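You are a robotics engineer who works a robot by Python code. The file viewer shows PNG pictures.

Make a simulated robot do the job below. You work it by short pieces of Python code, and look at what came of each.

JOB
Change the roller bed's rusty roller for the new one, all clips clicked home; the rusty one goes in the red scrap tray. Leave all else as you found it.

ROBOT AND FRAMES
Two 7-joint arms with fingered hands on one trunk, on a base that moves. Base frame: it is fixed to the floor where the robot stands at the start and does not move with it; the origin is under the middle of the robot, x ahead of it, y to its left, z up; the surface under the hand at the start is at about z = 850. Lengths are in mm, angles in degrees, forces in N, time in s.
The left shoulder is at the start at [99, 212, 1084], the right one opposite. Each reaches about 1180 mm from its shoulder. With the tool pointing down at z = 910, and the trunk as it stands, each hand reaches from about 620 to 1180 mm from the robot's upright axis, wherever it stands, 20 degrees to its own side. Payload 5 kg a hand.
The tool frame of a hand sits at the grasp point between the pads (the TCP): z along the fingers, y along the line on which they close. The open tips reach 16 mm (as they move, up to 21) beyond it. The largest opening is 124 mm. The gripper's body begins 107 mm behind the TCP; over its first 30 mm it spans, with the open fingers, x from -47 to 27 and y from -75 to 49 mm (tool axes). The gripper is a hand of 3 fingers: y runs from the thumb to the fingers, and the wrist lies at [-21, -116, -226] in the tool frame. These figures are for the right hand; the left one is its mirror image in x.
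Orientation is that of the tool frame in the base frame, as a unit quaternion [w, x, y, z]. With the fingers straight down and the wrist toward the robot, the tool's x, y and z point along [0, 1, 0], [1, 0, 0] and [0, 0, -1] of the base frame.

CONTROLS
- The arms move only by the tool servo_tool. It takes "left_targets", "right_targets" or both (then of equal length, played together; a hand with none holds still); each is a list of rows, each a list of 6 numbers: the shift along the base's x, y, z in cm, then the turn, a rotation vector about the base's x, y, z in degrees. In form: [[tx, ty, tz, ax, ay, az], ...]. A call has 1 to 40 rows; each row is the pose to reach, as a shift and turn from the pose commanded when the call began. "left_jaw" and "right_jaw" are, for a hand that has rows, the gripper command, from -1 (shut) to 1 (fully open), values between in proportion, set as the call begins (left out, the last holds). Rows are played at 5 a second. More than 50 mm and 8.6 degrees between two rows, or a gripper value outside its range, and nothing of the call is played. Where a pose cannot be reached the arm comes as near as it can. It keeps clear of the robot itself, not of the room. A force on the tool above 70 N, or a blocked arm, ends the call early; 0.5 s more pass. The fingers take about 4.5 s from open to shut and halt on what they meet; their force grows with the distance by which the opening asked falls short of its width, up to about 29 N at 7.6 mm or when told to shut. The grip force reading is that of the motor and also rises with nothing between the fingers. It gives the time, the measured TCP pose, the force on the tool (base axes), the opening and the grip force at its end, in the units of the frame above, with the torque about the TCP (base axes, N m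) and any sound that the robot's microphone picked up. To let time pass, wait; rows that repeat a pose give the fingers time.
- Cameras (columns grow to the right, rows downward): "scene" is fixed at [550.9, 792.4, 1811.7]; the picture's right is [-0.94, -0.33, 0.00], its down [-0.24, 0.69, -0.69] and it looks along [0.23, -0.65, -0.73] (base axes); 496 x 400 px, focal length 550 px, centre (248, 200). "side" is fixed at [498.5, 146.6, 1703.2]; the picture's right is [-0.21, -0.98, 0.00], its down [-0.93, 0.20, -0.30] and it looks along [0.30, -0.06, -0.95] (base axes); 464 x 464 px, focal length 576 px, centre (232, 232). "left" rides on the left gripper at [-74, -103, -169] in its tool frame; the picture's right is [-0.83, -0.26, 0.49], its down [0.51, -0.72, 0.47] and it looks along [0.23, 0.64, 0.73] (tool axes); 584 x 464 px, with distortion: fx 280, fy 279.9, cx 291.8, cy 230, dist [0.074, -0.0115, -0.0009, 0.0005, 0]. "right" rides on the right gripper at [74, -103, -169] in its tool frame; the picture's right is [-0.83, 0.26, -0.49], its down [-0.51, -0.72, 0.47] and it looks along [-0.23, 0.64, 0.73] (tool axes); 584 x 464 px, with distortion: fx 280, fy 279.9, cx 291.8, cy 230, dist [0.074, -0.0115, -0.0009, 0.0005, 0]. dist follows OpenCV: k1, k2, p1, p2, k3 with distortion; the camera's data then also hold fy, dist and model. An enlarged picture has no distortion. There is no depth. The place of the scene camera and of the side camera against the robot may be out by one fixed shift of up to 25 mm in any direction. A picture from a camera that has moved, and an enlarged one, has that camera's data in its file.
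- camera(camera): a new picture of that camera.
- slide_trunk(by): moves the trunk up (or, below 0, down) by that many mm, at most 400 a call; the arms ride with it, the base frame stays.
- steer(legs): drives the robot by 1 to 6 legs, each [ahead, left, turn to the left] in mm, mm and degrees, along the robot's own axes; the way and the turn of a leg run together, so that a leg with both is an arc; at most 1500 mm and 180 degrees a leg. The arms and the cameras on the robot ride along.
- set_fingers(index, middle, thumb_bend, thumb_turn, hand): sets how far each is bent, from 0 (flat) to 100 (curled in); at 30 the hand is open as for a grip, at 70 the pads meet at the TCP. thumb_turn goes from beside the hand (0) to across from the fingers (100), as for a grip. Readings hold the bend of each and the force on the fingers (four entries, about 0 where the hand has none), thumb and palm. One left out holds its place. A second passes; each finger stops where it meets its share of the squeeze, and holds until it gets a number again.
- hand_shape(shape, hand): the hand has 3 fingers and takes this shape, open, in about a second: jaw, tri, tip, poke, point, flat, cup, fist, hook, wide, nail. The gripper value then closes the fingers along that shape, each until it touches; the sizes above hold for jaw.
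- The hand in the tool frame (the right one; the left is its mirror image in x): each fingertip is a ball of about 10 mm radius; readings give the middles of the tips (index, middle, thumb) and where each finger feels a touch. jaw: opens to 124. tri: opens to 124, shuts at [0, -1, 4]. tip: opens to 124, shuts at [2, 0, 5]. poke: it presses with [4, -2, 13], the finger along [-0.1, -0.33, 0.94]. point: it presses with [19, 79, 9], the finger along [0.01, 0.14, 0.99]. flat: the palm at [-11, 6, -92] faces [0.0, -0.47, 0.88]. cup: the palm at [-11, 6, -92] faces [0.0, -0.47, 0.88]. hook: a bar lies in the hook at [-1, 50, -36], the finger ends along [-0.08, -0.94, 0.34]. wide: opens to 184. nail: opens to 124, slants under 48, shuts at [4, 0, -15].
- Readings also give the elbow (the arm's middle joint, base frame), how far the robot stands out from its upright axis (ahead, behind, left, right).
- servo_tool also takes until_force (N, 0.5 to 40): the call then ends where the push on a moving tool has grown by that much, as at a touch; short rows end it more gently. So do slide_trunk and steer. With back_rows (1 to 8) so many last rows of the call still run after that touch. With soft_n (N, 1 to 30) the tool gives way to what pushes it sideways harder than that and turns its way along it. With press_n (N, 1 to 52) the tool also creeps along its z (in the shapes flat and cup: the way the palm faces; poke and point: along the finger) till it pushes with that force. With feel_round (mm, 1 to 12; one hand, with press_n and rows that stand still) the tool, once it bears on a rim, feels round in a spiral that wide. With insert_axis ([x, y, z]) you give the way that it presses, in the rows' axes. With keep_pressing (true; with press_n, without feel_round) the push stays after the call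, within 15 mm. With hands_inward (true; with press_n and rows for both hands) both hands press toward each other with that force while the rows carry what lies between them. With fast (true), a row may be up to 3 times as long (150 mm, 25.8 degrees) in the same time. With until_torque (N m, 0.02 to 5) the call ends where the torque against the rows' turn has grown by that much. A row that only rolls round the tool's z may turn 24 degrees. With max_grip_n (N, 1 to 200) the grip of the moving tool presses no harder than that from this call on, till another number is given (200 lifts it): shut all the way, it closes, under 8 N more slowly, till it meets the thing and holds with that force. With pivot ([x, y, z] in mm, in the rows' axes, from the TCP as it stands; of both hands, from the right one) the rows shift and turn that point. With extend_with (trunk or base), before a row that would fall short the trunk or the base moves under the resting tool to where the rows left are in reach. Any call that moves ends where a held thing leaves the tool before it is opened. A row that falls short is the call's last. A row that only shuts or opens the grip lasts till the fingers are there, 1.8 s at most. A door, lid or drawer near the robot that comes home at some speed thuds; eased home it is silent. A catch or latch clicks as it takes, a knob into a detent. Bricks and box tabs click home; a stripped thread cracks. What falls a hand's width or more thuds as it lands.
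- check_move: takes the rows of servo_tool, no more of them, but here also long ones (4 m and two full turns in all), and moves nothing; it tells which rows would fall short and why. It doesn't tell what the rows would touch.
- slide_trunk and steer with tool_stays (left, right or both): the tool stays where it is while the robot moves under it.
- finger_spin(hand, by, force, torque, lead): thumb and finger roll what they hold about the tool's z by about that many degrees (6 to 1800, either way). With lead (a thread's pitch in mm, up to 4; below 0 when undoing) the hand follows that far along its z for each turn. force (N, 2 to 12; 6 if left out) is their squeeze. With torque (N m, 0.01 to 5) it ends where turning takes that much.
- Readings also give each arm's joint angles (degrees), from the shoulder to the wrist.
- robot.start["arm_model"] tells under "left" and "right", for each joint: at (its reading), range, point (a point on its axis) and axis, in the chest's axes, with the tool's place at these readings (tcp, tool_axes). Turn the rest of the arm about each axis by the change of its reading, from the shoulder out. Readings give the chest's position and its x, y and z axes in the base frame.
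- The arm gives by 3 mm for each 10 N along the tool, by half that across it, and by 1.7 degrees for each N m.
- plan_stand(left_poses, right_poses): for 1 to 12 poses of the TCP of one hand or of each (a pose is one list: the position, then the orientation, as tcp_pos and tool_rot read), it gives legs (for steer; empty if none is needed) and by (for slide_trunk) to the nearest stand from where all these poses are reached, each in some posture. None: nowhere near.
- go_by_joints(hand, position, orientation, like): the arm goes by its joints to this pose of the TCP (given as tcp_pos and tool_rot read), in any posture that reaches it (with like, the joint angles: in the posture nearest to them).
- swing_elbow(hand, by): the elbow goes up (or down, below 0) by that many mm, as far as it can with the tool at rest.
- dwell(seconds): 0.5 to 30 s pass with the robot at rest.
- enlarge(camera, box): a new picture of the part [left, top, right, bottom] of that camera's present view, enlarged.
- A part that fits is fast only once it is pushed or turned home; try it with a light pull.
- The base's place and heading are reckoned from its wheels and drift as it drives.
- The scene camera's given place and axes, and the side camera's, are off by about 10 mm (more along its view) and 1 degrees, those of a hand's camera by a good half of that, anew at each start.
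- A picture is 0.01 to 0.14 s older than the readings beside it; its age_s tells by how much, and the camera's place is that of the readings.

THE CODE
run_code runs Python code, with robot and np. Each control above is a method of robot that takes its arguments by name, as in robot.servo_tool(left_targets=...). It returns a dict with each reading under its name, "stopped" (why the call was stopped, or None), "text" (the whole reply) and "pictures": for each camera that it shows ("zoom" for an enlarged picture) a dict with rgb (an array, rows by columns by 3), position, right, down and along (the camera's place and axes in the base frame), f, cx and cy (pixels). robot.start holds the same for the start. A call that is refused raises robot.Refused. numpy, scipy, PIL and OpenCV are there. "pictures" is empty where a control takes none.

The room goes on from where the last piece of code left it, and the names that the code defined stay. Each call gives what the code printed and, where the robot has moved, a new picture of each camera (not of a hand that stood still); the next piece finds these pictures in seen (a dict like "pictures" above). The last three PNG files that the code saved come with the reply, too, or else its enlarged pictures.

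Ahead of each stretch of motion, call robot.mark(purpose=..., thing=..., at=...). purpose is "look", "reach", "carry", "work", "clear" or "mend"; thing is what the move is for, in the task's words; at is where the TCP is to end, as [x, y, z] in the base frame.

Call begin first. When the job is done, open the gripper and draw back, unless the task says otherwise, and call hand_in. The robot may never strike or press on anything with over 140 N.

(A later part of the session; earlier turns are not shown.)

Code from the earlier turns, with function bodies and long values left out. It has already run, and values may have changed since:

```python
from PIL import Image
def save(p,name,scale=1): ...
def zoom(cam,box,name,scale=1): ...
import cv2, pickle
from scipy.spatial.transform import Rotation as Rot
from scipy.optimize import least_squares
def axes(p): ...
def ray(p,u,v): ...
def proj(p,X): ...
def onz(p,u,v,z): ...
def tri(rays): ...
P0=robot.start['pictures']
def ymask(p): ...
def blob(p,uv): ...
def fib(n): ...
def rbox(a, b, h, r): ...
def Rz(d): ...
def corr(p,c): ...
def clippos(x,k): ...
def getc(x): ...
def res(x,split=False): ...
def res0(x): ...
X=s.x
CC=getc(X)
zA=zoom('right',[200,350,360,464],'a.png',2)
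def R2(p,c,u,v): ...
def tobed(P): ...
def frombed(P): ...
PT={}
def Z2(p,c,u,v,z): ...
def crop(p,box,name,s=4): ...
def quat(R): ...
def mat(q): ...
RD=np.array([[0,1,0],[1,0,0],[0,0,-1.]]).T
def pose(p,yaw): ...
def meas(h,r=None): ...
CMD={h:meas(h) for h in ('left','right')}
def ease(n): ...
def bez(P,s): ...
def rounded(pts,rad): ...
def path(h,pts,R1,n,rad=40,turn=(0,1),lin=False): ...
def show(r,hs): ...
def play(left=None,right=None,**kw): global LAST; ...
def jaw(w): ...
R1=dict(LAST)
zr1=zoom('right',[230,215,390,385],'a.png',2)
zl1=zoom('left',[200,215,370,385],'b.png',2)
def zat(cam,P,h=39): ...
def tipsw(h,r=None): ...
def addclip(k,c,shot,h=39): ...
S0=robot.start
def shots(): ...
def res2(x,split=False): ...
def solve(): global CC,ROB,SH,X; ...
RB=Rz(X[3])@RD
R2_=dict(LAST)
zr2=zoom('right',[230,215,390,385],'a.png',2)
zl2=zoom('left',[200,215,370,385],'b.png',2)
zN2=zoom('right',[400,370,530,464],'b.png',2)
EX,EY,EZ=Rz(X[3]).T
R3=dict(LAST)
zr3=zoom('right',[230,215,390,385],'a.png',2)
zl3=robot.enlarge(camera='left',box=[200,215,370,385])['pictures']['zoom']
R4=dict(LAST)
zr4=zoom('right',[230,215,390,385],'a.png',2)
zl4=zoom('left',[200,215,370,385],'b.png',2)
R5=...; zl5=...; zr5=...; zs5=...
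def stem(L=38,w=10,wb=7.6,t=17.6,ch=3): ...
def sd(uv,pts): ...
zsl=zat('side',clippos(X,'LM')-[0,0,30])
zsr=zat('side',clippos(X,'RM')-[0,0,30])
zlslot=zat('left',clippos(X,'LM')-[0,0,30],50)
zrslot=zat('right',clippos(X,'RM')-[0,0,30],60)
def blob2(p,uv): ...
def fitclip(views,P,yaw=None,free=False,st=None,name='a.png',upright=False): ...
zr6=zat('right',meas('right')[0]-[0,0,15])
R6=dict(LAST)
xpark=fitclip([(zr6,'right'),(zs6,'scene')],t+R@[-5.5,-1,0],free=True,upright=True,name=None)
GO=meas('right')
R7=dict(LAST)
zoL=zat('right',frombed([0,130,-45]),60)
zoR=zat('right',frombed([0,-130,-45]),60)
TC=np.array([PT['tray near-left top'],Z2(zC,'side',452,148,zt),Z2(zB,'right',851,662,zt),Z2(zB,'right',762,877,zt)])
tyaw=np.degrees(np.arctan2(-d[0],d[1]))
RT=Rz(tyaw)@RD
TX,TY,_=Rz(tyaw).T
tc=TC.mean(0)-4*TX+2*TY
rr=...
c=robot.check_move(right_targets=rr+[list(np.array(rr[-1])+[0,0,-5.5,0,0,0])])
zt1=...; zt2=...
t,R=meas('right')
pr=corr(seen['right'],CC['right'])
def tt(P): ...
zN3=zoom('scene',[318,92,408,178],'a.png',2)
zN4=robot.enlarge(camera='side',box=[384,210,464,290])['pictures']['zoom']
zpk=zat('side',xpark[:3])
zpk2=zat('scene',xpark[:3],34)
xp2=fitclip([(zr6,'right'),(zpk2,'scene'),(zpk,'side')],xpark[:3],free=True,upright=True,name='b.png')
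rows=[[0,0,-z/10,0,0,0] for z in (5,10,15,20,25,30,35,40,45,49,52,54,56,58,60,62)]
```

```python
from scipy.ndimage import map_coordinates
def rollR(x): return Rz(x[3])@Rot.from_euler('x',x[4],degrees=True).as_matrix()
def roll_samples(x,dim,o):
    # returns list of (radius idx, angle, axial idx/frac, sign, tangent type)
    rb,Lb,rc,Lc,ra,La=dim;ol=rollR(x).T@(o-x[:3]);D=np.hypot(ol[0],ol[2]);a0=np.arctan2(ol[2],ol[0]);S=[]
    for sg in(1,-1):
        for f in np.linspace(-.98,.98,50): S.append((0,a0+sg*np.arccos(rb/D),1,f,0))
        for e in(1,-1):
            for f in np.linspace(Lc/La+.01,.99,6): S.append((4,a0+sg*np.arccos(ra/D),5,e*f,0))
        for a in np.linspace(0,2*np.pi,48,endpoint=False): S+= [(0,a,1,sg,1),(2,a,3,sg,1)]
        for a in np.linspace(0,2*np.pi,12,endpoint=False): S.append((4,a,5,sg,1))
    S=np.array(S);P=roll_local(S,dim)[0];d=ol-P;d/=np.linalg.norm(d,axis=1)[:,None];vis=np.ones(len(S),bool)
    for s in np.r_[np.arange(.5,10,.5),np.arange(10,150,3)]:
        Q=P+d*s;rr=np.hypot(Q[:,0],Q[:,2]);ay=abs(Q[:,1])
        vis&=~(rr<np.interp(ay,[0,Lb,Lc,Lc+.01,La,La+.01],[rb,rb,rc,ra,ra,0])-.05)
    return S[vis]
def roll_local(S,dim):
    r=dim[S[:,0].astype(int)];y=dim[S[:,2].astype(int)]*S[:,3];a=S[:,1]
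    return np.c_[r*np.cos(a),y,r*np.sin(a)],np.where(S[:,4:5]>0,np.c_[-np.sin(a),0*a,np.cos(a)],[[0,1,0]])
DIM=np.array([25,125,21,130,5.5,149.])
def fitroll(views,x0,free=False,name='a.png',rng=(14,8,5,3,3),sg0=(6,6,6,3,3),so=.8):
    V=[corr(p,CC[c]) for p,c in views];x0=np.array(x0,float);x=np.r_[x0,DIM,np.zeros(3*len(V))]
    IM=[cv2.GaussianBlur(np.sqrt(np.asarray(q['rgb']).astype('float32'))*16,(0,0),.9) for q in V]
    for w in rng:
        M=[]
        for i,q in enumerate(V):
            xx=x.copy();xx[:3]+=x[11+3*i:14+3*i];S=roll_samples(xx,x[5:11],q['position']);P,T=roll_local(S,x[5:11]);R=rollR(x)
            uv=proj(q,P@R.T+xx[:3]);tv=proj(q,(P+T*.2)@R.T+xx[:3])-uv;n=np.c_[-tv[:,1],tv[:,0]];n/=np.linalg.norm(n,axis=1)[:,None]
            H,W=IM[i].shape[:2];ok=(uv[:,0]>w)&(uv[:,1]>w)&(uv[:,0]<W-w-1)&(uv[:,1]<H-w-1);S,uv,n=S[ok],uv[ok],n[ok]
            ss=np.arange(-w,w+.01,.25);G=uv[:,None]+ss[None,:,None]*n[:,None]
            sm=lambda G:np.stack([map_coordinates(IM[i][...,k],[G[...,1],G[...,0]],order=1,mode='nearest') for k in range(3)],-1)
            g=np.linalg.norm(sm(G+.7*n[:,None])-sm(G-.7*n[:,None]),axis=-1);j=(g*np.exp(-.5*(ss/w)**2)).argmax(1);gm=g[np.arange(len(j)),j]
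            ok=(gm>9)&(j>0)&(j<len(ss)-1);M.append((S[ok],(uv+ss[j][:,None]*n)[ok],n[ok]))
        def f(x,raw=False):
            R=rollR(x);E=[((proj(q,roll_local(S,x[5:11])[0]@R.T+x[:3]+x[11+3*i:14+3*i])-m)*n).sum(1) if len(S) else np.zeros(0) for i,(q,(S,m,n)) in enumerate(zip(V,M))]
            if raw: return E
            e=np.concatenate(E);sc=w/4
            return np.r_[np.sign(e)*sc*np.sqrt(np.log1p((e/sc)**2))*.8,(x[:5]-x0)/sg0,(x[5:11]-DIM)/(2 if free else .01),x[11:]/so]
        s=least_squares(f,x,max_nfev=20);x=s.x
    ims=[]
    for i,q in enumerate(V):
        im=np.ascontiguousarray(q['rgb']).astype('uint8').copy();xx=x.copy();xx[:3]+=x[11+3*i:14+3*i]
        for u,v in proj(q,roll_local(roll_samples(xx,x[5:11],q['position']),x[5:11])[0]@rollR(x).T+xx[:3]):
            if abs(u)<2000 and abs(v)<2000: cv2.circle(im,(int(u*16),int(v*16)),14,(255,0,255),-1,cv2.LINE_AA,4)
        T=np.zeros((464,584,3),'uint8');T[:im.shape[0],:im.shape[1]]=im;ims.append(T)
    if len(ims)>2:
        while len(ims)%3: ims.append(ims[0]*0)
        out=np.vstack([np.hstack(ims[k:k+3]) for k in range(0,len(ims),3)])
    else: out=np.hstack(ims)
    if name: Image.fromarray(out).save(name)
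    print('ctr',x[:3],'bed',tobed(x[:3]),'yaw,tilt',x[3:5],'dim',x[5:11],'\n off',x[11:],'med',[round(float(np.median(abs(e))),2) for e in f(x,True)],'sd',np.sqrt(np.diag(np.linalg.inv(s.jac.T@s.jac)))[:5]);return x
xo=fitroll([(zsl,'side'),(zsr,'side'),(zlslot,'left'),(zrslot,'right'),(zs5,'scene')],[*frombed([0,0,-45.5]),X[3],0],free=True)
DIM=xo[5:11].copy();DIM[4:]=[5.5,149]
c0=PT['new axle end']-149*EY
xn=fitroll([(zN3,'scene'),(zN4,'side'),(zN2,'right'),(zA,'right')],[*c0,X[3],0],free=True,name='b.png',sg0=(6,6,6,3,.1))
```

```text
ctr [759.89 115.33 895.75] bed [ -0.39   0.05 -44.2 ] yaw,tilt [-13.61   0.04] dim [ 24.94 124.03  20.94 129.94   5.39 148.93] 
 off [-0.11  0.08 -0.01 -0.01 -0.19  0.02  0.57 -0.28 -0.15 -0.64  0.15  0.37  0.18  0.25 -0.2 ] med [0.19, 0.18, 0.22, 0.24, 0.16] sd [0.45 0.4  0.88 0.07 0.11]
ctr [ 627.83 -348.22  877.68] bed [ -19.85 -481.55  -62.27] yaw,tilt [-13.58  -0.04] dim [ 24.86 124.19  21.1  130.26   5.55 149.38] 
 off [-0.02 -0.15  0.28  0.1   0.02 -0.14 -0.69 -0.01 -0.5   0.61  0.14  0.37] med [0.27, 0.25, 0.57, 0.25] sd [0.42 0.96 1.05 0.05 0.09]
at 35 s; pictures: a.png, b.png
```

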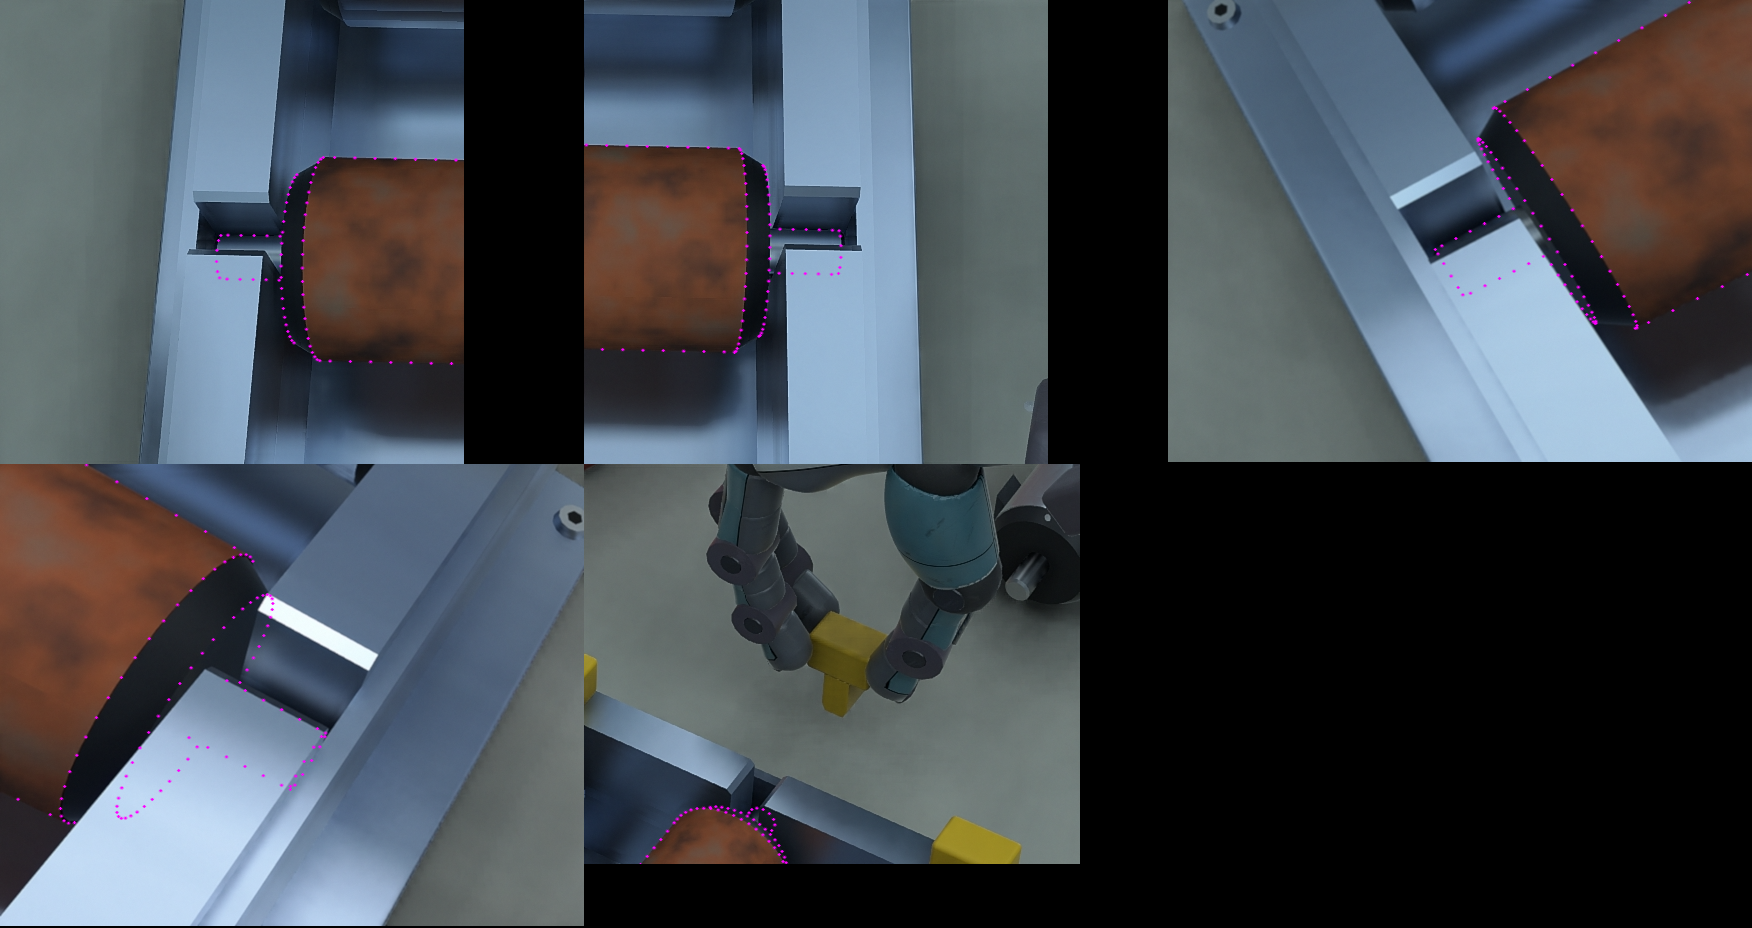

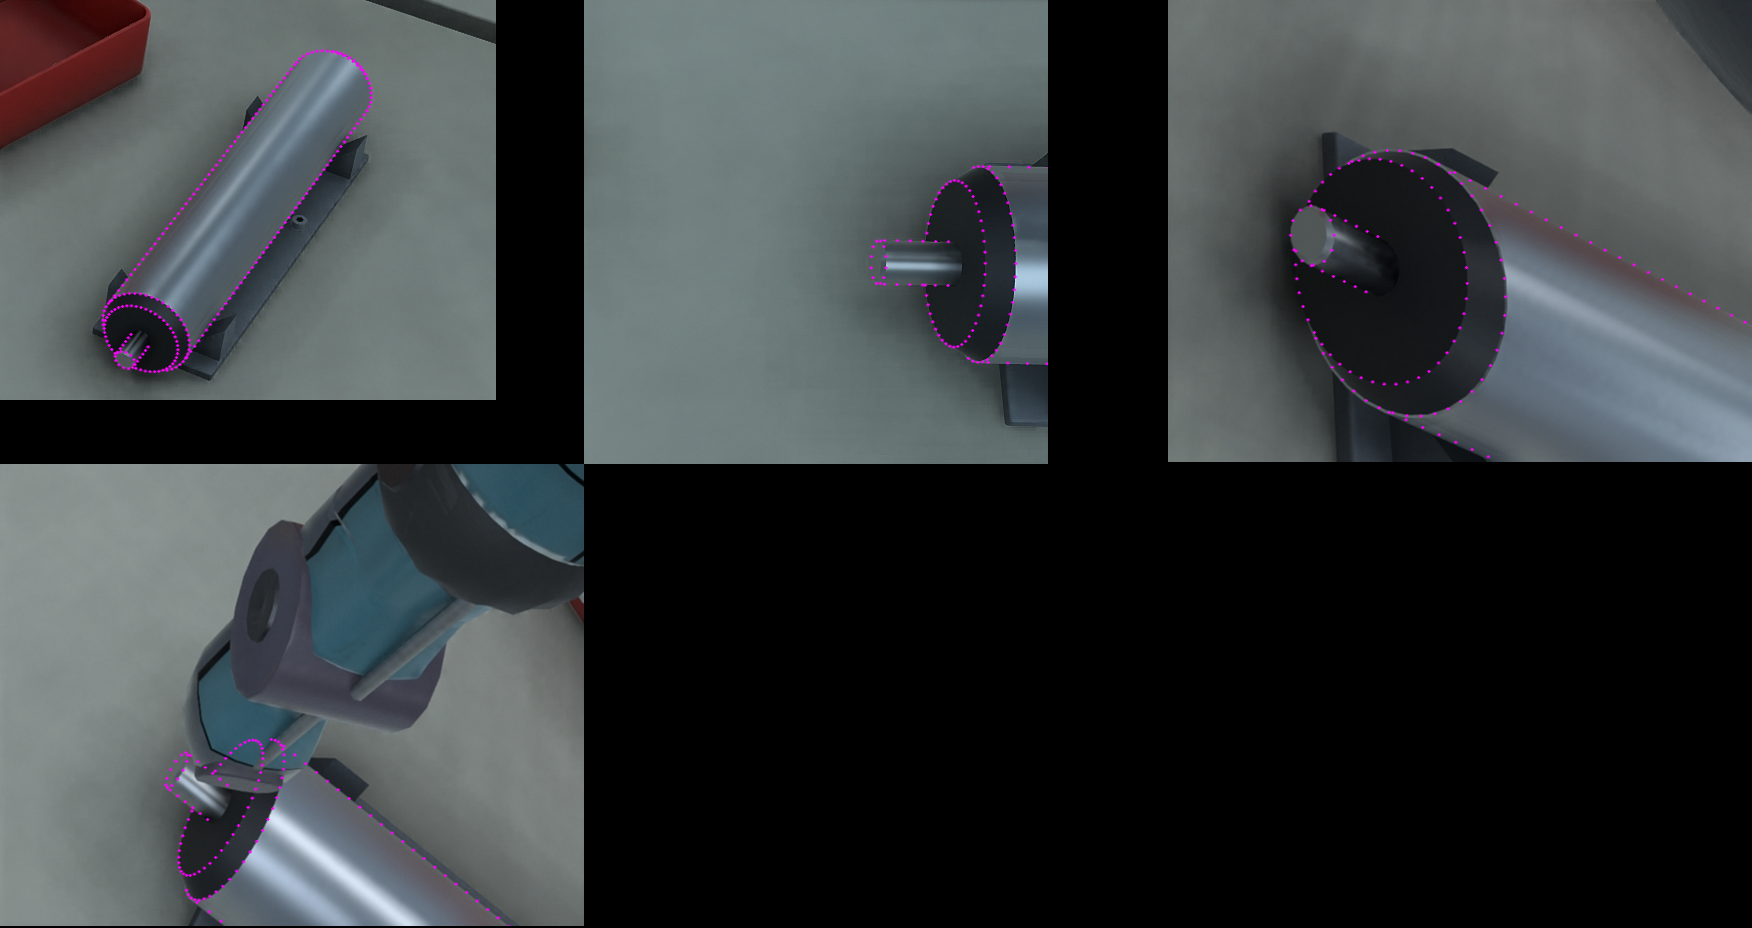

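```python
DIM=np.array([24.93,124.05,21,130,5.5,149.])
gN=xn[:3]+1.7*EX+2*EY
rr=path('right',[CMD['right'][0]*[1,1,0]+[0,0,965],gN*[1,1,0]+[0,0,965],gN+[0,0,22]],RB,15,rad=[42,45],turn=(.2,.8))
c=robot.check_move(right_targets=rr+[list(np.array(rr[-1])+[0,0,-2.2,0,0,0])]);print(c['text'])
if c['text'].startswith('every row'):
    robot.mark(purpose='clear',thing="the rusty roller",at=[float(v) for v in CMD['right'][0]])
    r=play(right=[[0]*6],right_jaw=jaw(62))
    if r['right_gripper_width']>55 and max(r['right_finger forces'])<2:
        robot.mark(purpose='reach',thing="the new roller",at=[float(v) for v in gN])
        r=play(right=rr)
        t,R=meas('right')
        a=zat('right',xn[:3]+125*EY,60);b=zat('right',xn[:3]-115*EY,60)
        xx=fitroll([(a,'right'),(b,'right')],xn[:5],so=.01);print(R.T@(xx[:3]-t))
```

```text
every row is in reach
right fingertips at the last pose, as now bent (base frame): [[661.0, -344.0, 872.0], [655.0, -368.0, 871.0], [598.0, -337.0, 874.0]]
t 37.5 stopped None []
right [ 863.3 -365.5  875.5] rot [ -0.3    0.16 -33.03] cmd [ 861.1 -365.3  878.2] F [0.4, -0.9, -0.3] T [-0.04, 0.01, -0.01] w 60.4 ff 0.1 [0.0, 0.1, 0.0, 0.0, 0.1, 0.1] 
   tips [[8.9, 41.2, 5.0], [-15.4, 40.4, 5.0], [-0.1, -42.2, 3.1]] j [121.7, 55.3, -81.5, 97.1, 52.6, -85.0, 74.3]
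{'left_mean force': [-0.09, 0.07, -0.12], 'left_touch': [[-3.9, 11.7, 5.3], [14.5, 11.9, 4.4], [-0.1, -16.2, 3.1]], 'right_mean force': [0.39, -0.49, -0.52], "right joints allow a turn about the tool's z of": [120.0, -210.0]}
t 40.9 stopped None []
right [ 631.  -344.9  897.9] rot [  0.25  -0.05 -13.97] cmd [ 629.95 -346.67  899.68] F [-0.4, 0.0, -0.6] T [-0.04, 0.01, 0.0] w 60.5 ff 0.1 [0.0, 0.0, 0.0, 0.0, 0.0, 0.0] 
   tips [[8.9, 41.2, 5.0], [-15.4, 40.4, 5.0], [-0.1, -42.2, 3.1]] j [120.3, 78.9, -77.7, 133.0, 59.3, -81.3, 69.2]
{'left_touch': [[-4.1, 11.9, 5.3], [14.2, 12.3, 5.7], [0.2, -16.2, 3.3]], "right joints allow a turn about the tool's z of": [100.0, -230.0]}
ctr [ 627.31 -346.87  878.82] bed [ -20.67 -480.36  -61.14] yaw,tilt [-13.61   0.11] dim [ 24.93 124.05  21.   130.     5.5  149.  ] 
 off [-0. -0.  0.  0.  0. -0.] med [0.26, 0.24] sd [0.09 0.07 0.12 0.05 0.09]
[-2.88 -3.12 19.07]
at 41 s; pictures: scene, right, side, a.png
```

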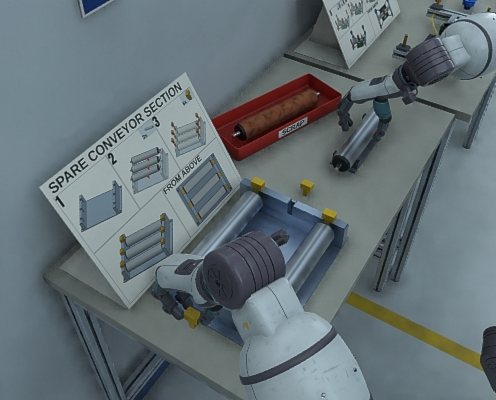

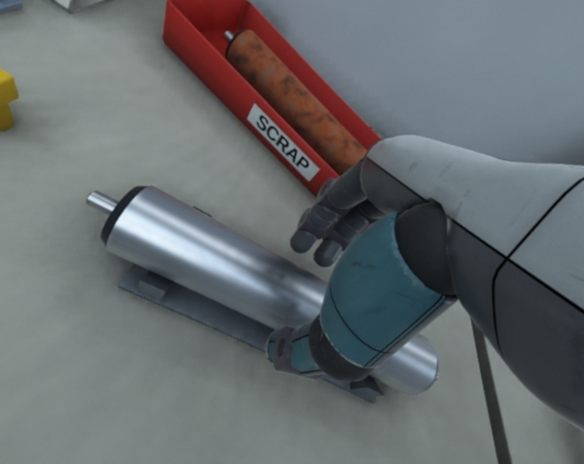

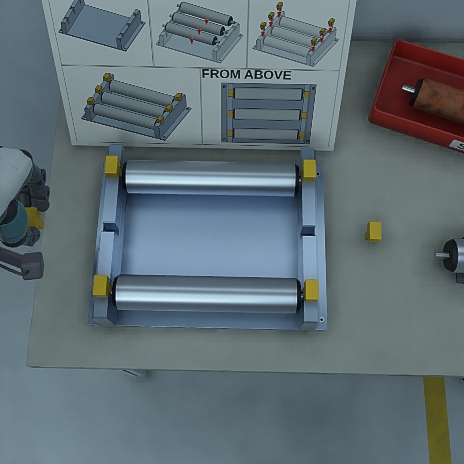

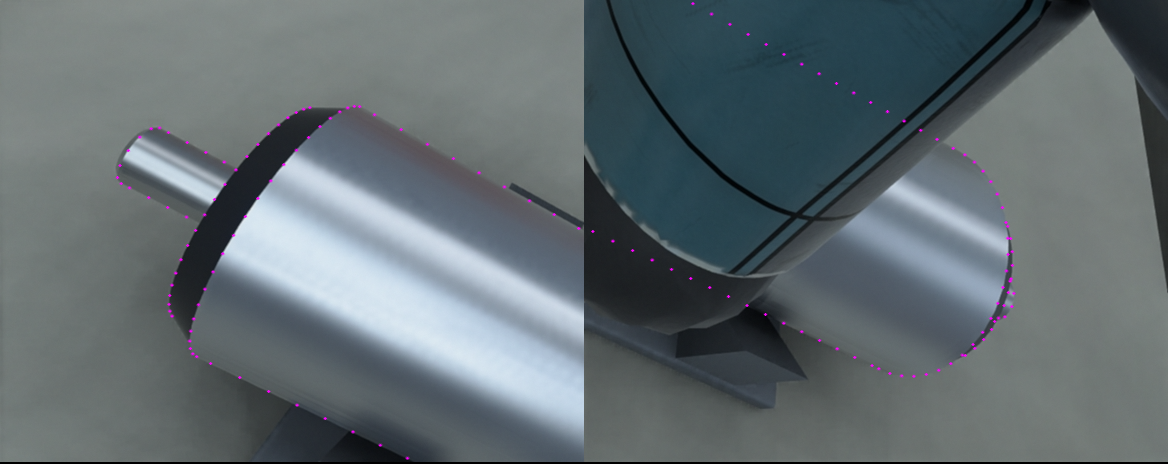

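```python
xg=fitroll([(zoL,'right'),(zoR,'right')],xo[:5],so=.01,name=None);inO=GO[1].T@(xg[:3]-GO[0]);print('old in hand',inO)
t,R=meas('right');CMD['right']=(t,R)
gN=xx[:3]-RB@np.array([-2.0,-1.8,max(inO[2],-0.8)]);print(gN)
robot.mark(purpose='reach',thing="the new roller",at=[float(v) for v in gN])
r=play(right=path('right',[gN],RB,4,lin=True),until_force=5)
if not r['stopped']:
    r=play(right=[[0]*6],right_jaw=-1,max_grip_n=29)
```

```text
ctr [760.38 115.21 894.59] bed [  0.11   0.05 -45.37] yaw,tilt [-13.63   0.19] dim [ 24.93 124.05  21.   130.     5.5  149.  ] 
 off [ 0. -0.  0. -0.  0. -0.] med [0.25, 0.25] sd [0.1  0.07 0.12 0.06 0.09]
old in hand [-1.95 -1.3  -0.89]
[ 629.53 -345.34  878.02]
t 42.1 stopped None []
right [ 629.7 -347.   878.8] rot [  0.3   0.2 -13.4] cmd [ 629.53 -345.34  878.02] F [0.2, -0.3, -0.7] T [0.02, 0.02, -0.02] w 60.5 ff 0.0 [0.1, 0.0, 0.1, 0.0, 0.0, 0.0] 
   tips [[8.9, 41.2, 5.0], [-15.4, 40.4, 5.0], [-0.1, -42.2, 3.1]] j [118.3, 79.4, -78.5, 133.1, 57.3, -79.3, 69.3]
{'left_touch': [[-5.1, 11.7, 4.7], [14.7, 12.5, 4.9], [-0.1, -16.0, 2.7]], "right joints allow a turn about the tool's z of": [100.0, -230.0]}
t 43.8 stopped None []
right [ 629.9 -347.2  878.4] rot [  0.3   0.2 -13.4] cmd [ 629.53 -345.34  878.02] F [0.6, -0.4, -0.8] T [-0.04, 0.02, -0.01] w 40.0 ff 29.1 [15.7, 9.5, 0.0, 0.0, 26.3, 0.1] 
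   tips [[8.4, 28.3, 5.4], [-14.8, 28.3, 4.9], [0.3, -35.4, 2.1]] j [118.2, 79.4, -78.5, 133.1, 57.2, -79.2, 69.3]
{'left_mean force': [-0.11, 0.08, 0.02], 'left_touch': [[-4.0, 11.1, 5.2], [13.9, 11.7, 5.3], [0.1, -16.0, 2.6]], 'right_mean force': [0.19, 0.05, 0.3], 'right_touch': [[8.9, 22.1, 1.9], [-14.9, 21.4, 1.7], [0.4, -27.8, 3.0]], "right joints allow a turn about the tool's z of": [100.0, -230.0]}
at 44 s; pictures: scene, right, side
```

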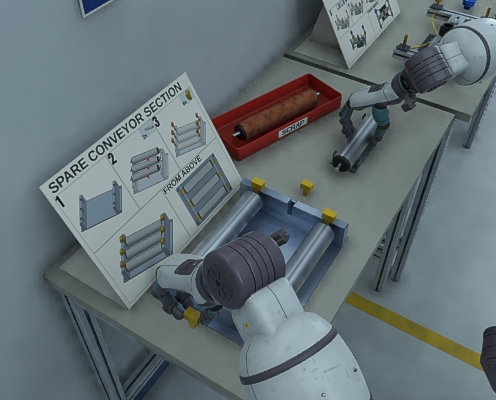

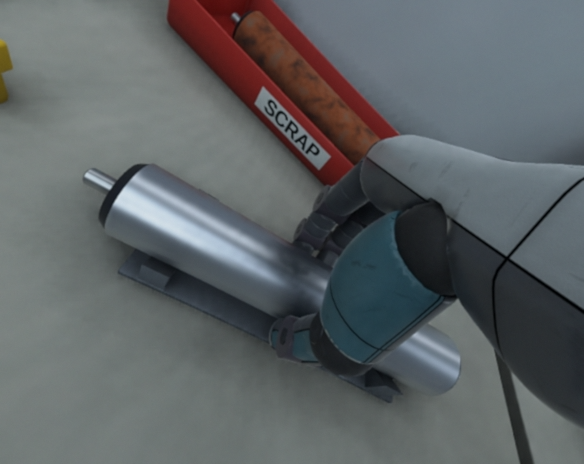

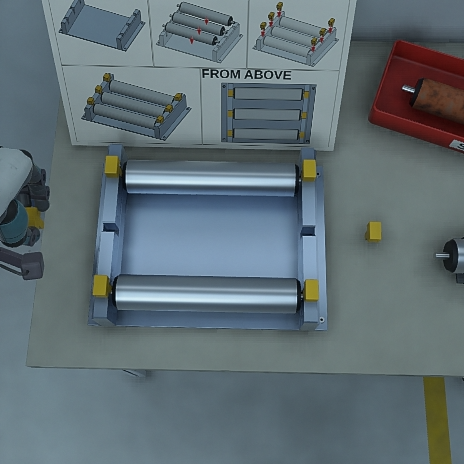

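```python
hv=xo[:3]+3*EX+2*EY;hv[2]=954
rr=path('right',[CMD['right'][0]*[1,1,0]+[0,0,990],hv*[1,1,0]+[0,0,990],hv],RB,23,rad=[60,36])
c=robot.check_move(right_targets=rr);print(c['text'])
if c['text'].startswith('every row'):
    robot.mark(purpose='carry',thing="the new roller, to the roller bed",at=[float(hv[0]),float(hv[1]),895.])
    r=play(right=rr)
def lookroll(guess,name='a.png'):
    t,R=meas('right')
    vs=[(zat('right',guess+125*EY,60),'right'),(zat('right',guess-115*EY,60),'right'),(zat('left',guess+120*EY,55),'left'),(zat('side',guess+120*EY),'side'),(zat('scene',guess-120*EY,34),'scene')]
    x1=fitroll(vs[:2],[*guess,X[3],0],so=.01,name=None,rng=(30,20,14,8,5,3,3));print('in hand',R.T@(x1[:3]-t))
    x2=fitroll(vs,x1[:5],name=name);return x1,x2
t,R=meas('right');x1,x2=lookroll(t+R@[-2,-3,1.5])
```

```text
every row is in reach
right fingertips at the last pose, as now bent (base frame): [[792.0, 118.0, 950.0], [787.0, 95.0, 950.0], [729.0, 124.0, 952.0]]
t 48.6 stopped None []
right [764.1 118.  955.6] rot [  0.23   0.11 -13.4 ] cmd [763.28 116.57 954.  ] F [-0.5, 0.5, -6.2] T [0.0, 0.0, 0.02] w 38.8 ff 29.2 [15.9, 9.5, 0.0, 0.0, 26.1, 0.1] 
   tips [[8.7, 26.4, 4.6], [-14.8, 28.3, 4.9], [0.3, -35.4, 2.1]] j [130.0, 16.1, -82.7, 99.9, 57.6, -100.5, 91.8]
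{'left_touch': [[-3.7, 12.5, 5.1], [13.9, 12.2, 5.1], [1.0, -14.9, 4.5]], 'right_touch': [[7.9, 20.7, 3.3], [-14.9, 20.9, 2.6], [-0.2, -27.8, 2.8]], "right joints allow a turn about the tool's z of": [110.0, -230.0]}
ctr [759.96 118.03 957.37] bed [-0.96  2.7  17.41] yaw,tilt [-13.57   0.66] dim [ 24.93 124.05  21.   130.     5.5  149.  ] 
 off [-0. -0.  0.  0.  0. -0.] med [0.26, 0.23] sd [0.08 0.07 0.1  0.05 0.08]
in hand [-0.92 -4.04 -1.76]
ctr [760.28 117.49 958.08] bed [-0.52  2.24 18.13] yaw,tilt [-13.57   0.5 ] dim [ 24.93 124.05  21.   130.     5.5  149.  ] 
 off [-0.53  0.43 -0.08 -0.35  0.76 -0.9   0.8  -1.06 -0.12  0.44  0.54  0.45 -0.36 -0.68  0.66] med [0.25, 0.22, 0.28, 0.22, 0.39] sd [0.38 0.4  0.46 0.06 0.09]
at 49 s; pictures: scene, right, side, a.png
```

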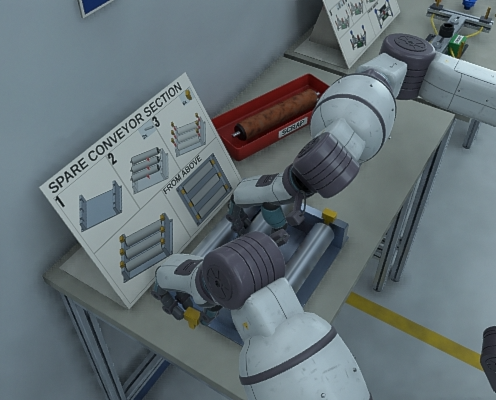

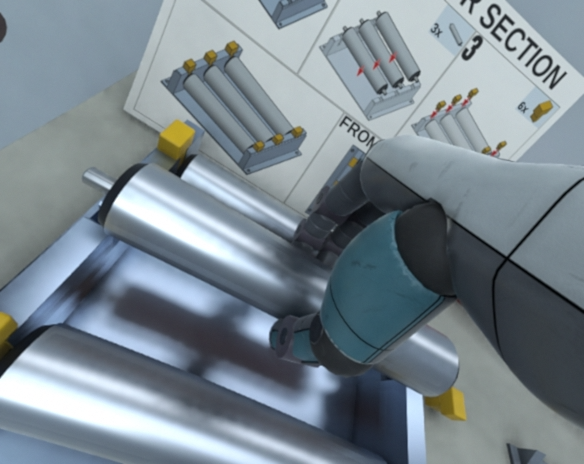

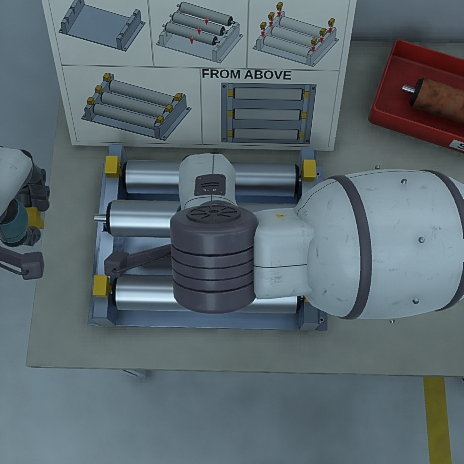

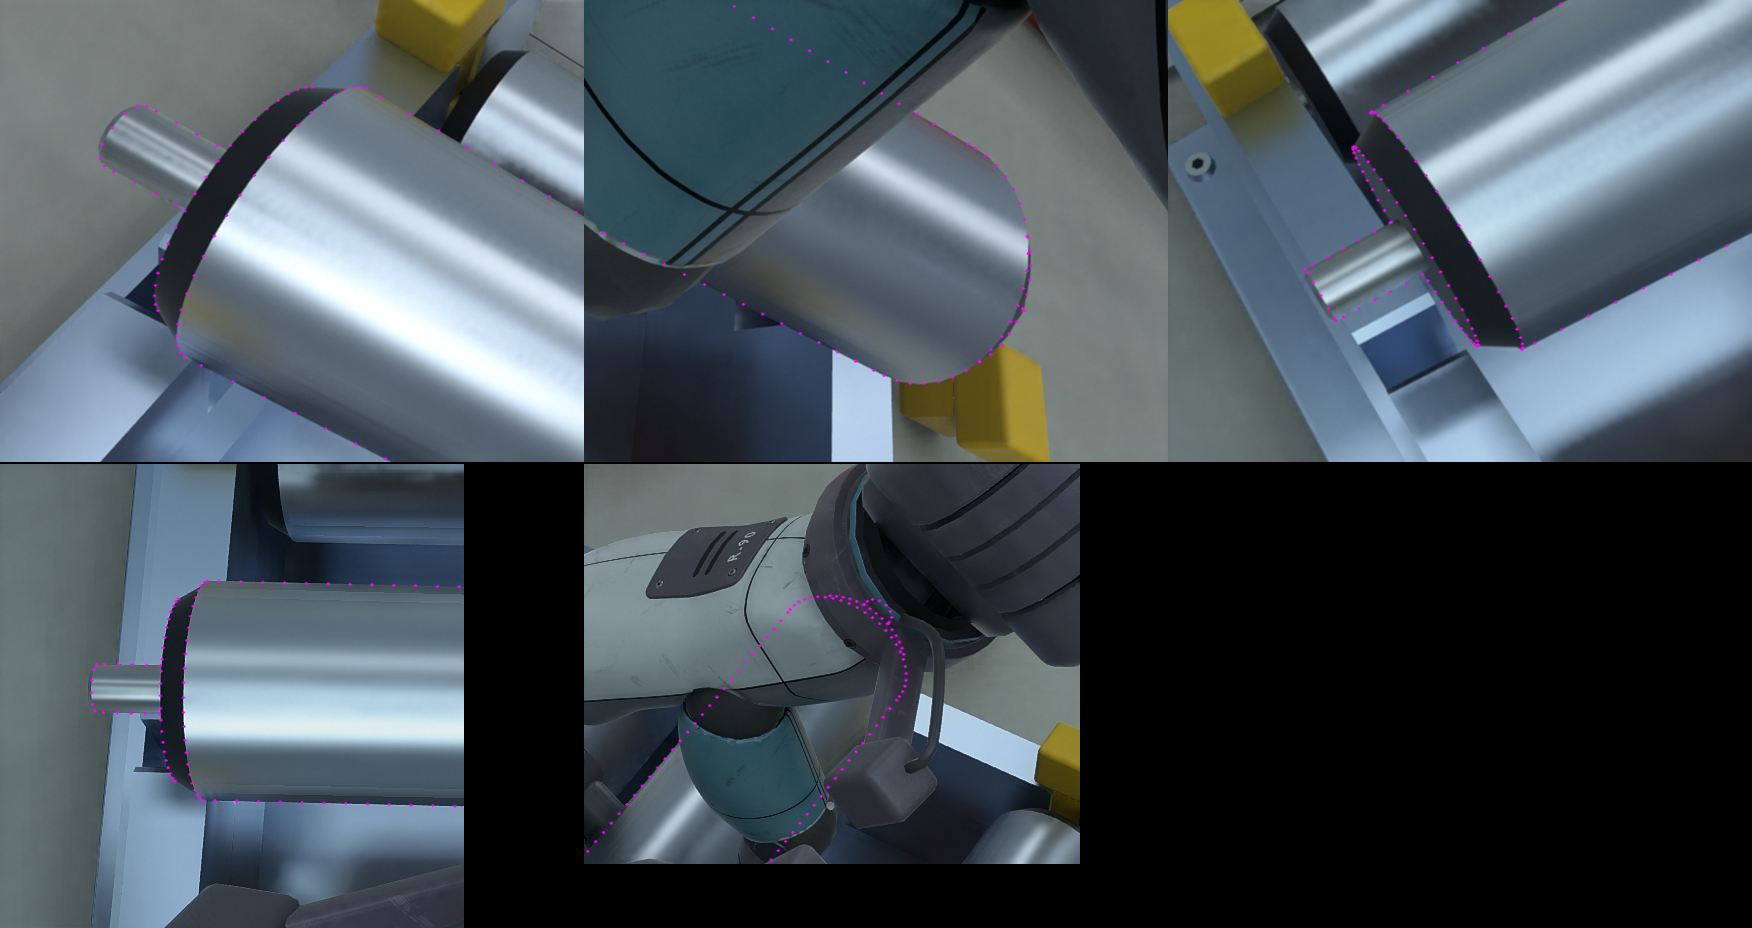

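```python
d=-2.2*EY+0.3*EX;rv=-0.47*EX
zs=[5,10,15,20,25,29,33,37,42,47,52,56,59,61.5,63.5,65.5,67.5,69]
rows=[[float(v) for v in np.r_[(d*min(1,(i+1)/2)-[0,0,z])/10,rv*min(1,(i+1)/2)]] for i,z in enumerate(zs)]
robot.mark(purpose='carry',thing="the new roller, into the slots",at=[float(v) for v in CMD['right'][0]+d-[0,0,62]])
r=play(right=rows,until_force=7)
t,R=meas('right');x1,x2=lookroll(t+R@[-1,-4,-1.8])
```

```text
t 52.6 stopped stopped in row 17 (right hand): the force on the tool changed by as much as was asked; the commanded pose now lies on the row's line, as far along as the tool got []
right [763.4 113.5 892.3] rot [ -0.34   0.12 -13.24] cmd [763.4 113.5 892.3] F [0.5, 0.9, -4.9] T [0.08, -0.04, 0.0] w 38.6 ff 29.1 [15.6, 11.0, 0.0, 0.0, 27.1, 0.0] 
   tips [[8.7, 26.4, 4.6], [-16.1, 27.6, 4.9], [0.3, -35.4, 2.1]] j [126.2, 16.6, -85.7, 101.0, 53.9, -98.3, 93.5]
{'left_touch': [[-3.9, 12.2, 4.6], [13.3, 12.1, 4.2], [0.3, -15.3, 3.9]], 'right_touch': [[9.0, 20.6, 2.5], [-16.2, 21.2, 1.4], [0.5, -27.5, 3.6]], "right joints allow a turn about the tool's z of": [110.0, -240.0], 'stopped in row 17 (right hand)': "the force on the tool changed by as much as was asked; the commanded pose now lies on the row's line, as far along as the tool got"}
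ctr [758.91 114.2  895.25] bed [ -1.07  -1.28 -44.71] yaw,tilt [-13.66   0.05] dim [ 24.93 124.05  21.   130.     5.5  149.  ] 
 off [ 0.  0.  0. -0.  0. -0.] med [0.26, 0.28] sd [0.1  0.08 0.15 0.06 0.11]
in hand [-0.37 -4.53 -2.94]
ctr [759.46 113.98 895.06] bed [ -0.49  -1.36 -44.9 ] yaw,tilt [-13.64  -0.07] dim [ 24.93 124.05  21.   130.     5.5  149.  ] 
 off [-0.34  0.27  0.09 -0.54  0.   -0.19  0.99 -0.91 -0.44 -0.1   0.8   0.35  0.   -0.16  0.18] med [0.26, 0.45, 0.22, 0.22, 1.52] sd [0.38 0.41 0.51 0.08 0.11]
at 53 s; pictures: scene, right, side, a.png
```

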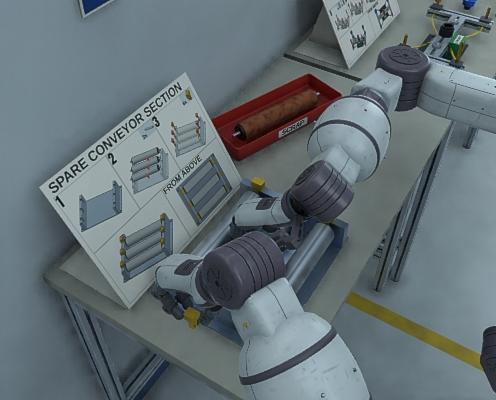

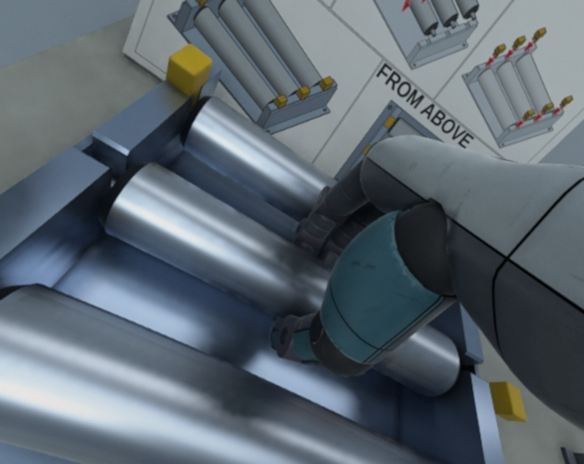

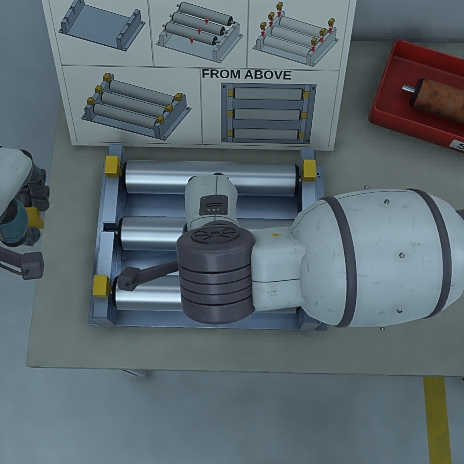

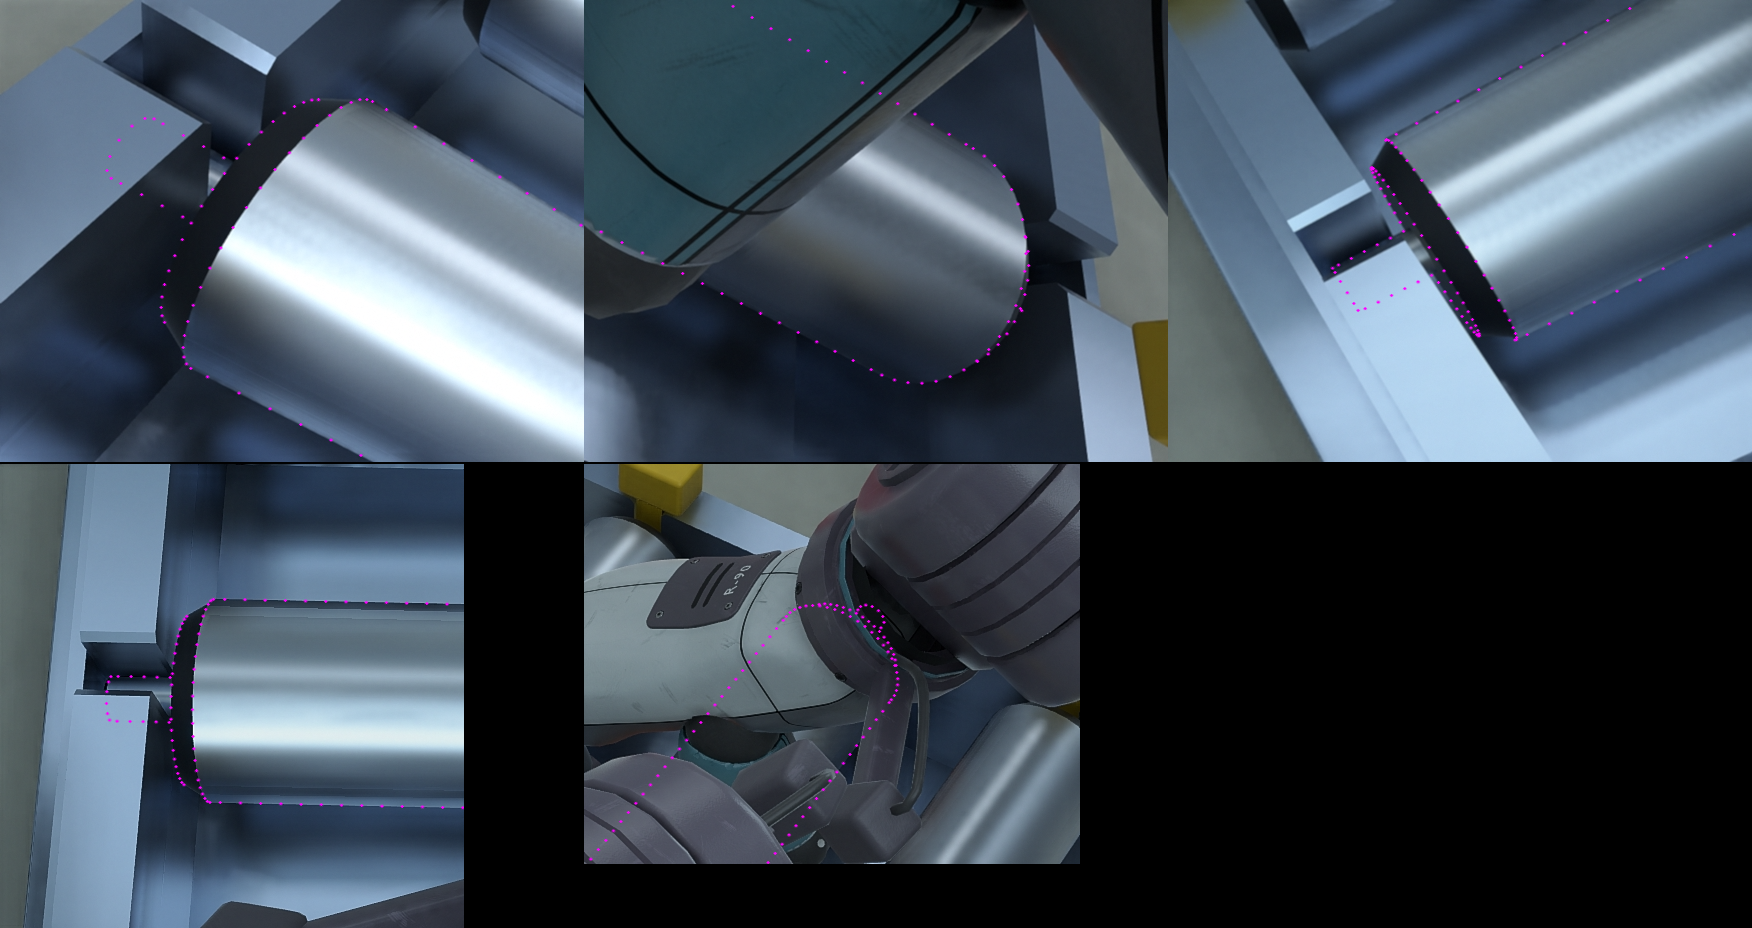

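```python
robot.mark(purpose='clear',thing="the new roller",at=[float(v) for v in CMD['right'][0]-4.8*EX])
rows=[[float(v) for v in np.r_[-k*EX/10,0,0,0]] for k in (1.4,3.2,4.8)]
r=play(right=rows,right_jaw=jaw(55))
for z,rd in [(P0['right'],S0),(zr1,R1),(zr2,R2_),(zr3,R3),(zr4,R4),(zr5,R5),(zr6,R6),(zoL,R7)]:
    t,R=meas('right',rd);print(R.T@(z['position']-t),Rot.from_matrix(R.T@axes(z)).as_euler('xyz',degrees=True))
for z,rd in [(P0['left'],S0),(zl1,R1),(zl2,R2_),(zl3,R3),(zl4,R4),(zl5,R5)]:
    t,R=meas('left',rd);print(R.T@(z['position']-t))
for z,rd,g in [(zr2,R2_,[-3,1,-2.5]),(zr3,R3,[-4,-1,-2]),(zr4,R4,[-5,-1,-2]),(zr6,R6,[-5,-1,-1])]:
    t,R=meas('right',rd);x=fitclip([(z,'right')],t+R@g,name=None,upright=True);P=R.T@(x[:3]+x[9:12]-t);c=R.T@(corr(z,CC['right'])['position']-t)
    print(P, c+(P-c)*(-1-c[2])/(P-c)[2])
```

```text
t 53.7 stopped None []
right [757.3 115.6 892.2] rot [ -0.43   0.19 -13.4 ] cmd [758.73 114.63 892.3 ] F [0.2, -1.0, 0.3] T [0.02, -0.04, 0.01] w 53.4 ff 0.1 [0.0, 0.0, 0.0, 0.0, 0.1, 0.0] 
   tips [[8.5, 35.8, 6.0], [-16.6, 37.3, 5.0], [0.3, -40.6, 2.8]] j [126.1, 16.4, -85.6, 101.6, 53.8, -98.8, 94.1]
{'left_touch': [[-3.8, 12.3, 4.7], [14.1, 12.3, 5.3], [-0.6, -15.9, 3.8]], "right joints allow a turn about the tool's z of": [110.0, -240.0]}
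[  74.3 -103.5 -168.9] [ 32.83  29.55 162.52]
[  74.88 -103.   -167.41] [ 32.69  29.42 162.47]
[  76.35 -103.84 -169.39] [ 32.95  29.54 162.64]
[  74.21 -103.32 -167.49] [ 32.97  29.65 162.66]
[  73.93 -104.33 -166.89] [ 32.9   29.55 162.57]
[  74.45 -105.33 -168.19] [ 32.95  29.61 162.53]
[  74.66 -102.7  -166.39] [ 32.87  29.64 162.55]
[  74.57 -103.02 -167.95] [ 32.79  29.4  162.55]
[ -75.  -103.5 -168.5]
[ -73.67 -102.33 -168.13]
[ -75.05 -102.95 -168.66]
[ -74.55 -105.26 -168.6 ]
[ -73.93 -102.98 -168.62]
[ -74.41 -103.72 -167.46]
top [727.74 -23.33 938.02] bed [   0.94 -142.28   -1.94] tilt [ 0.   -0.    0.08] stem [37.5 10.   8.2] off [ 0.01 -0.   -0.01]
[-3.19  2.25 -1.32] [-3.35  2.45 -1.  ]
top [728.61 -25.6  937.49] bed [   2.32 -144.28   -2.46] tilt [-0.   -0.   -1.07] stem [37.5 10.   8.2] off [ 0.01 -0.02 -0.02]
[-6.65  1.09  0.51] [-5.92  0.16 -1.  ]
top [729.58 -27.41 980.94] bed [   3.68 -145.81   40.98] tilt [-0.   0.  -1.9] stem [37.5 10.   8.2] off [ 0.02 -0.03 -0.05]
[-8.24  1.88  4.18] [-5.74 -1.33 -1.  ]
top [ 719.02 -128.75  883.43] bed [  17.23 -246.8   -56.52] tilt [-0.    0.   -1.03] stem [37.5 10.   8.2] off [ 0.01 -0.02 -0.03]
[-7.64  1.55  2.87] [-5.75 -0.83 -1.  ]
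at 54 s; pictures: scene, right, side
```

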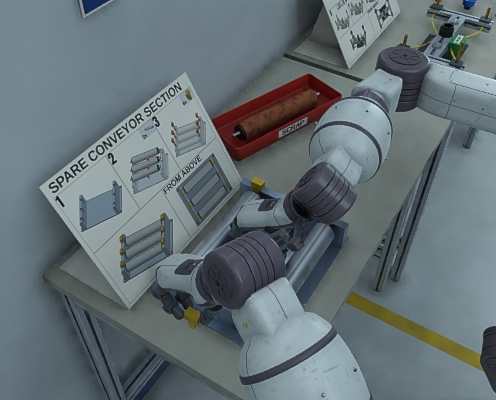

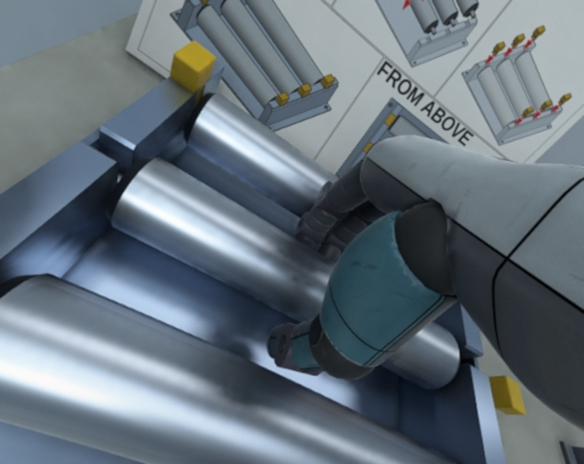

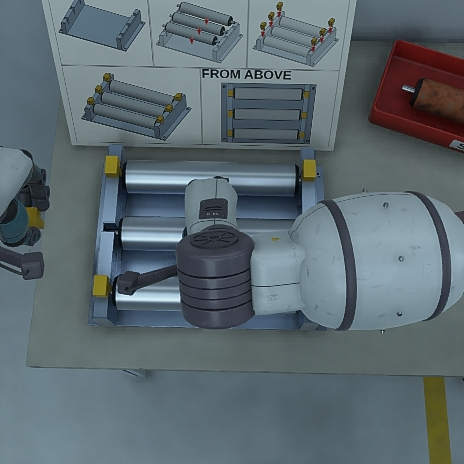

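```python
CN={'right':np.array([74.4,-103.5,-168.2]),'left':np.array([-74.4,-103.4,-168.4])}
def tcam(h,z,rd=None): return z['position']-meas(h,rd)[1]@CN[h]
def best(h):
    p=robot.camera(camera=h)['pictures'][h];return (tcam(h,p)+meas(h)[0])/2
tp=(tcam('right',zr6,R6)+meas('right',R6)[0])/2
CMD['right']=(best('right'),meas('right')[1])
hv=tp+[0,0,24]
rr=path('right',[CMD['right'][0]*[1,1,0]+[0,0,975],hv*[1,1,0]+[0,0,975],hv],RB,15,rad=[38,45])
c=robot.check_move(right_targets=rr);print(c['text'])
if c['text'].startswith('every row'):
    robot.mark(purpose='reach',thing="the right clip",at=[float(v) for v in tp])
    r=play(right=rr)
    z=zat('right',xp2[:3]-[0,0,15]);zs=zat('scene',xp2[:3],34)
    def onlevel(z,h,zlev,P,name=None):
        x=fitclip([(z,h)],P,name=name,upright=True);P=x[:3]+x[9:12];c=corr(z,CC[h])['position'];return c+(P-c)*(zlev-c[2])/(P-c)[2]
    now=onlevel(z,'right',885,xp2[:3],'a.png')-tcam('right',z);ref=onlevel(zr6,'right',885,xp2[:3])-tcam('right',zr6,R6)
    print(now,ref,tcam('right',z),best('right'),tp)
    zoom('side',[70,130,340,340],'b.png',2)
```

```text
every row is in reach
right fingertips at the last pose, as now bent (base frame): [[757.0, -122.0, 904.0], [752.0, -146.0, 904.0], [681.0, -112.0, 906.0]]
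t 57.1 stopped None []
right [ 721.4 -122.3  911.5] rot [ -0.14  -0.18 -13.23] cmd [ 719.71 -120.96  909.4 ] F [-0.2, -0.1, 0.3] T [0.0, 0.01, 0.01] w 56.2 ff 0.1 [0.0, 0.1, 0.1, 0.1, 0.0, 0.0] 
   tips [[8.4, 36.8, 4.9], [-15.6, 37.1, 5.4], [-0.4, -39.1, 4.2]] j [124.7, 45.8, -81.5, 121.2, 55.7, -94.9, 84.8]
{'left_touch': [[-4.7, 11.5, 5.1], [14.0, 12.2, 5.4], [-0.4, -16.0, 4.4]], "right joints allow a turn about the tool's z of": [90.0, -240.0]}
top [ 718.04 -127.93  884.07] bed [  16.08 -246.23  -55.89] tilt [-0.    0.   -0.96] stem [37.5 10.   8.2] off [ 0.  0. -0.]
top [ 719.03 -128.78  883.4 ] bed [  17.24 -246.82  -56.56] tilt [-0.    0.   -1.03] stem [37.5 10.   8.2] off [ 0.01 -0.01 -0.01]
[ -3.88  -5.69 -25.21] [-1.87 -6.88  0.51] [ 721.53 -121.75  910.21] [ 721.47 -122.02  910.86] [ 719.71 -120.96  885.4 ]
at 57 s; pictures: scene, right, side, a.png, b.png
```

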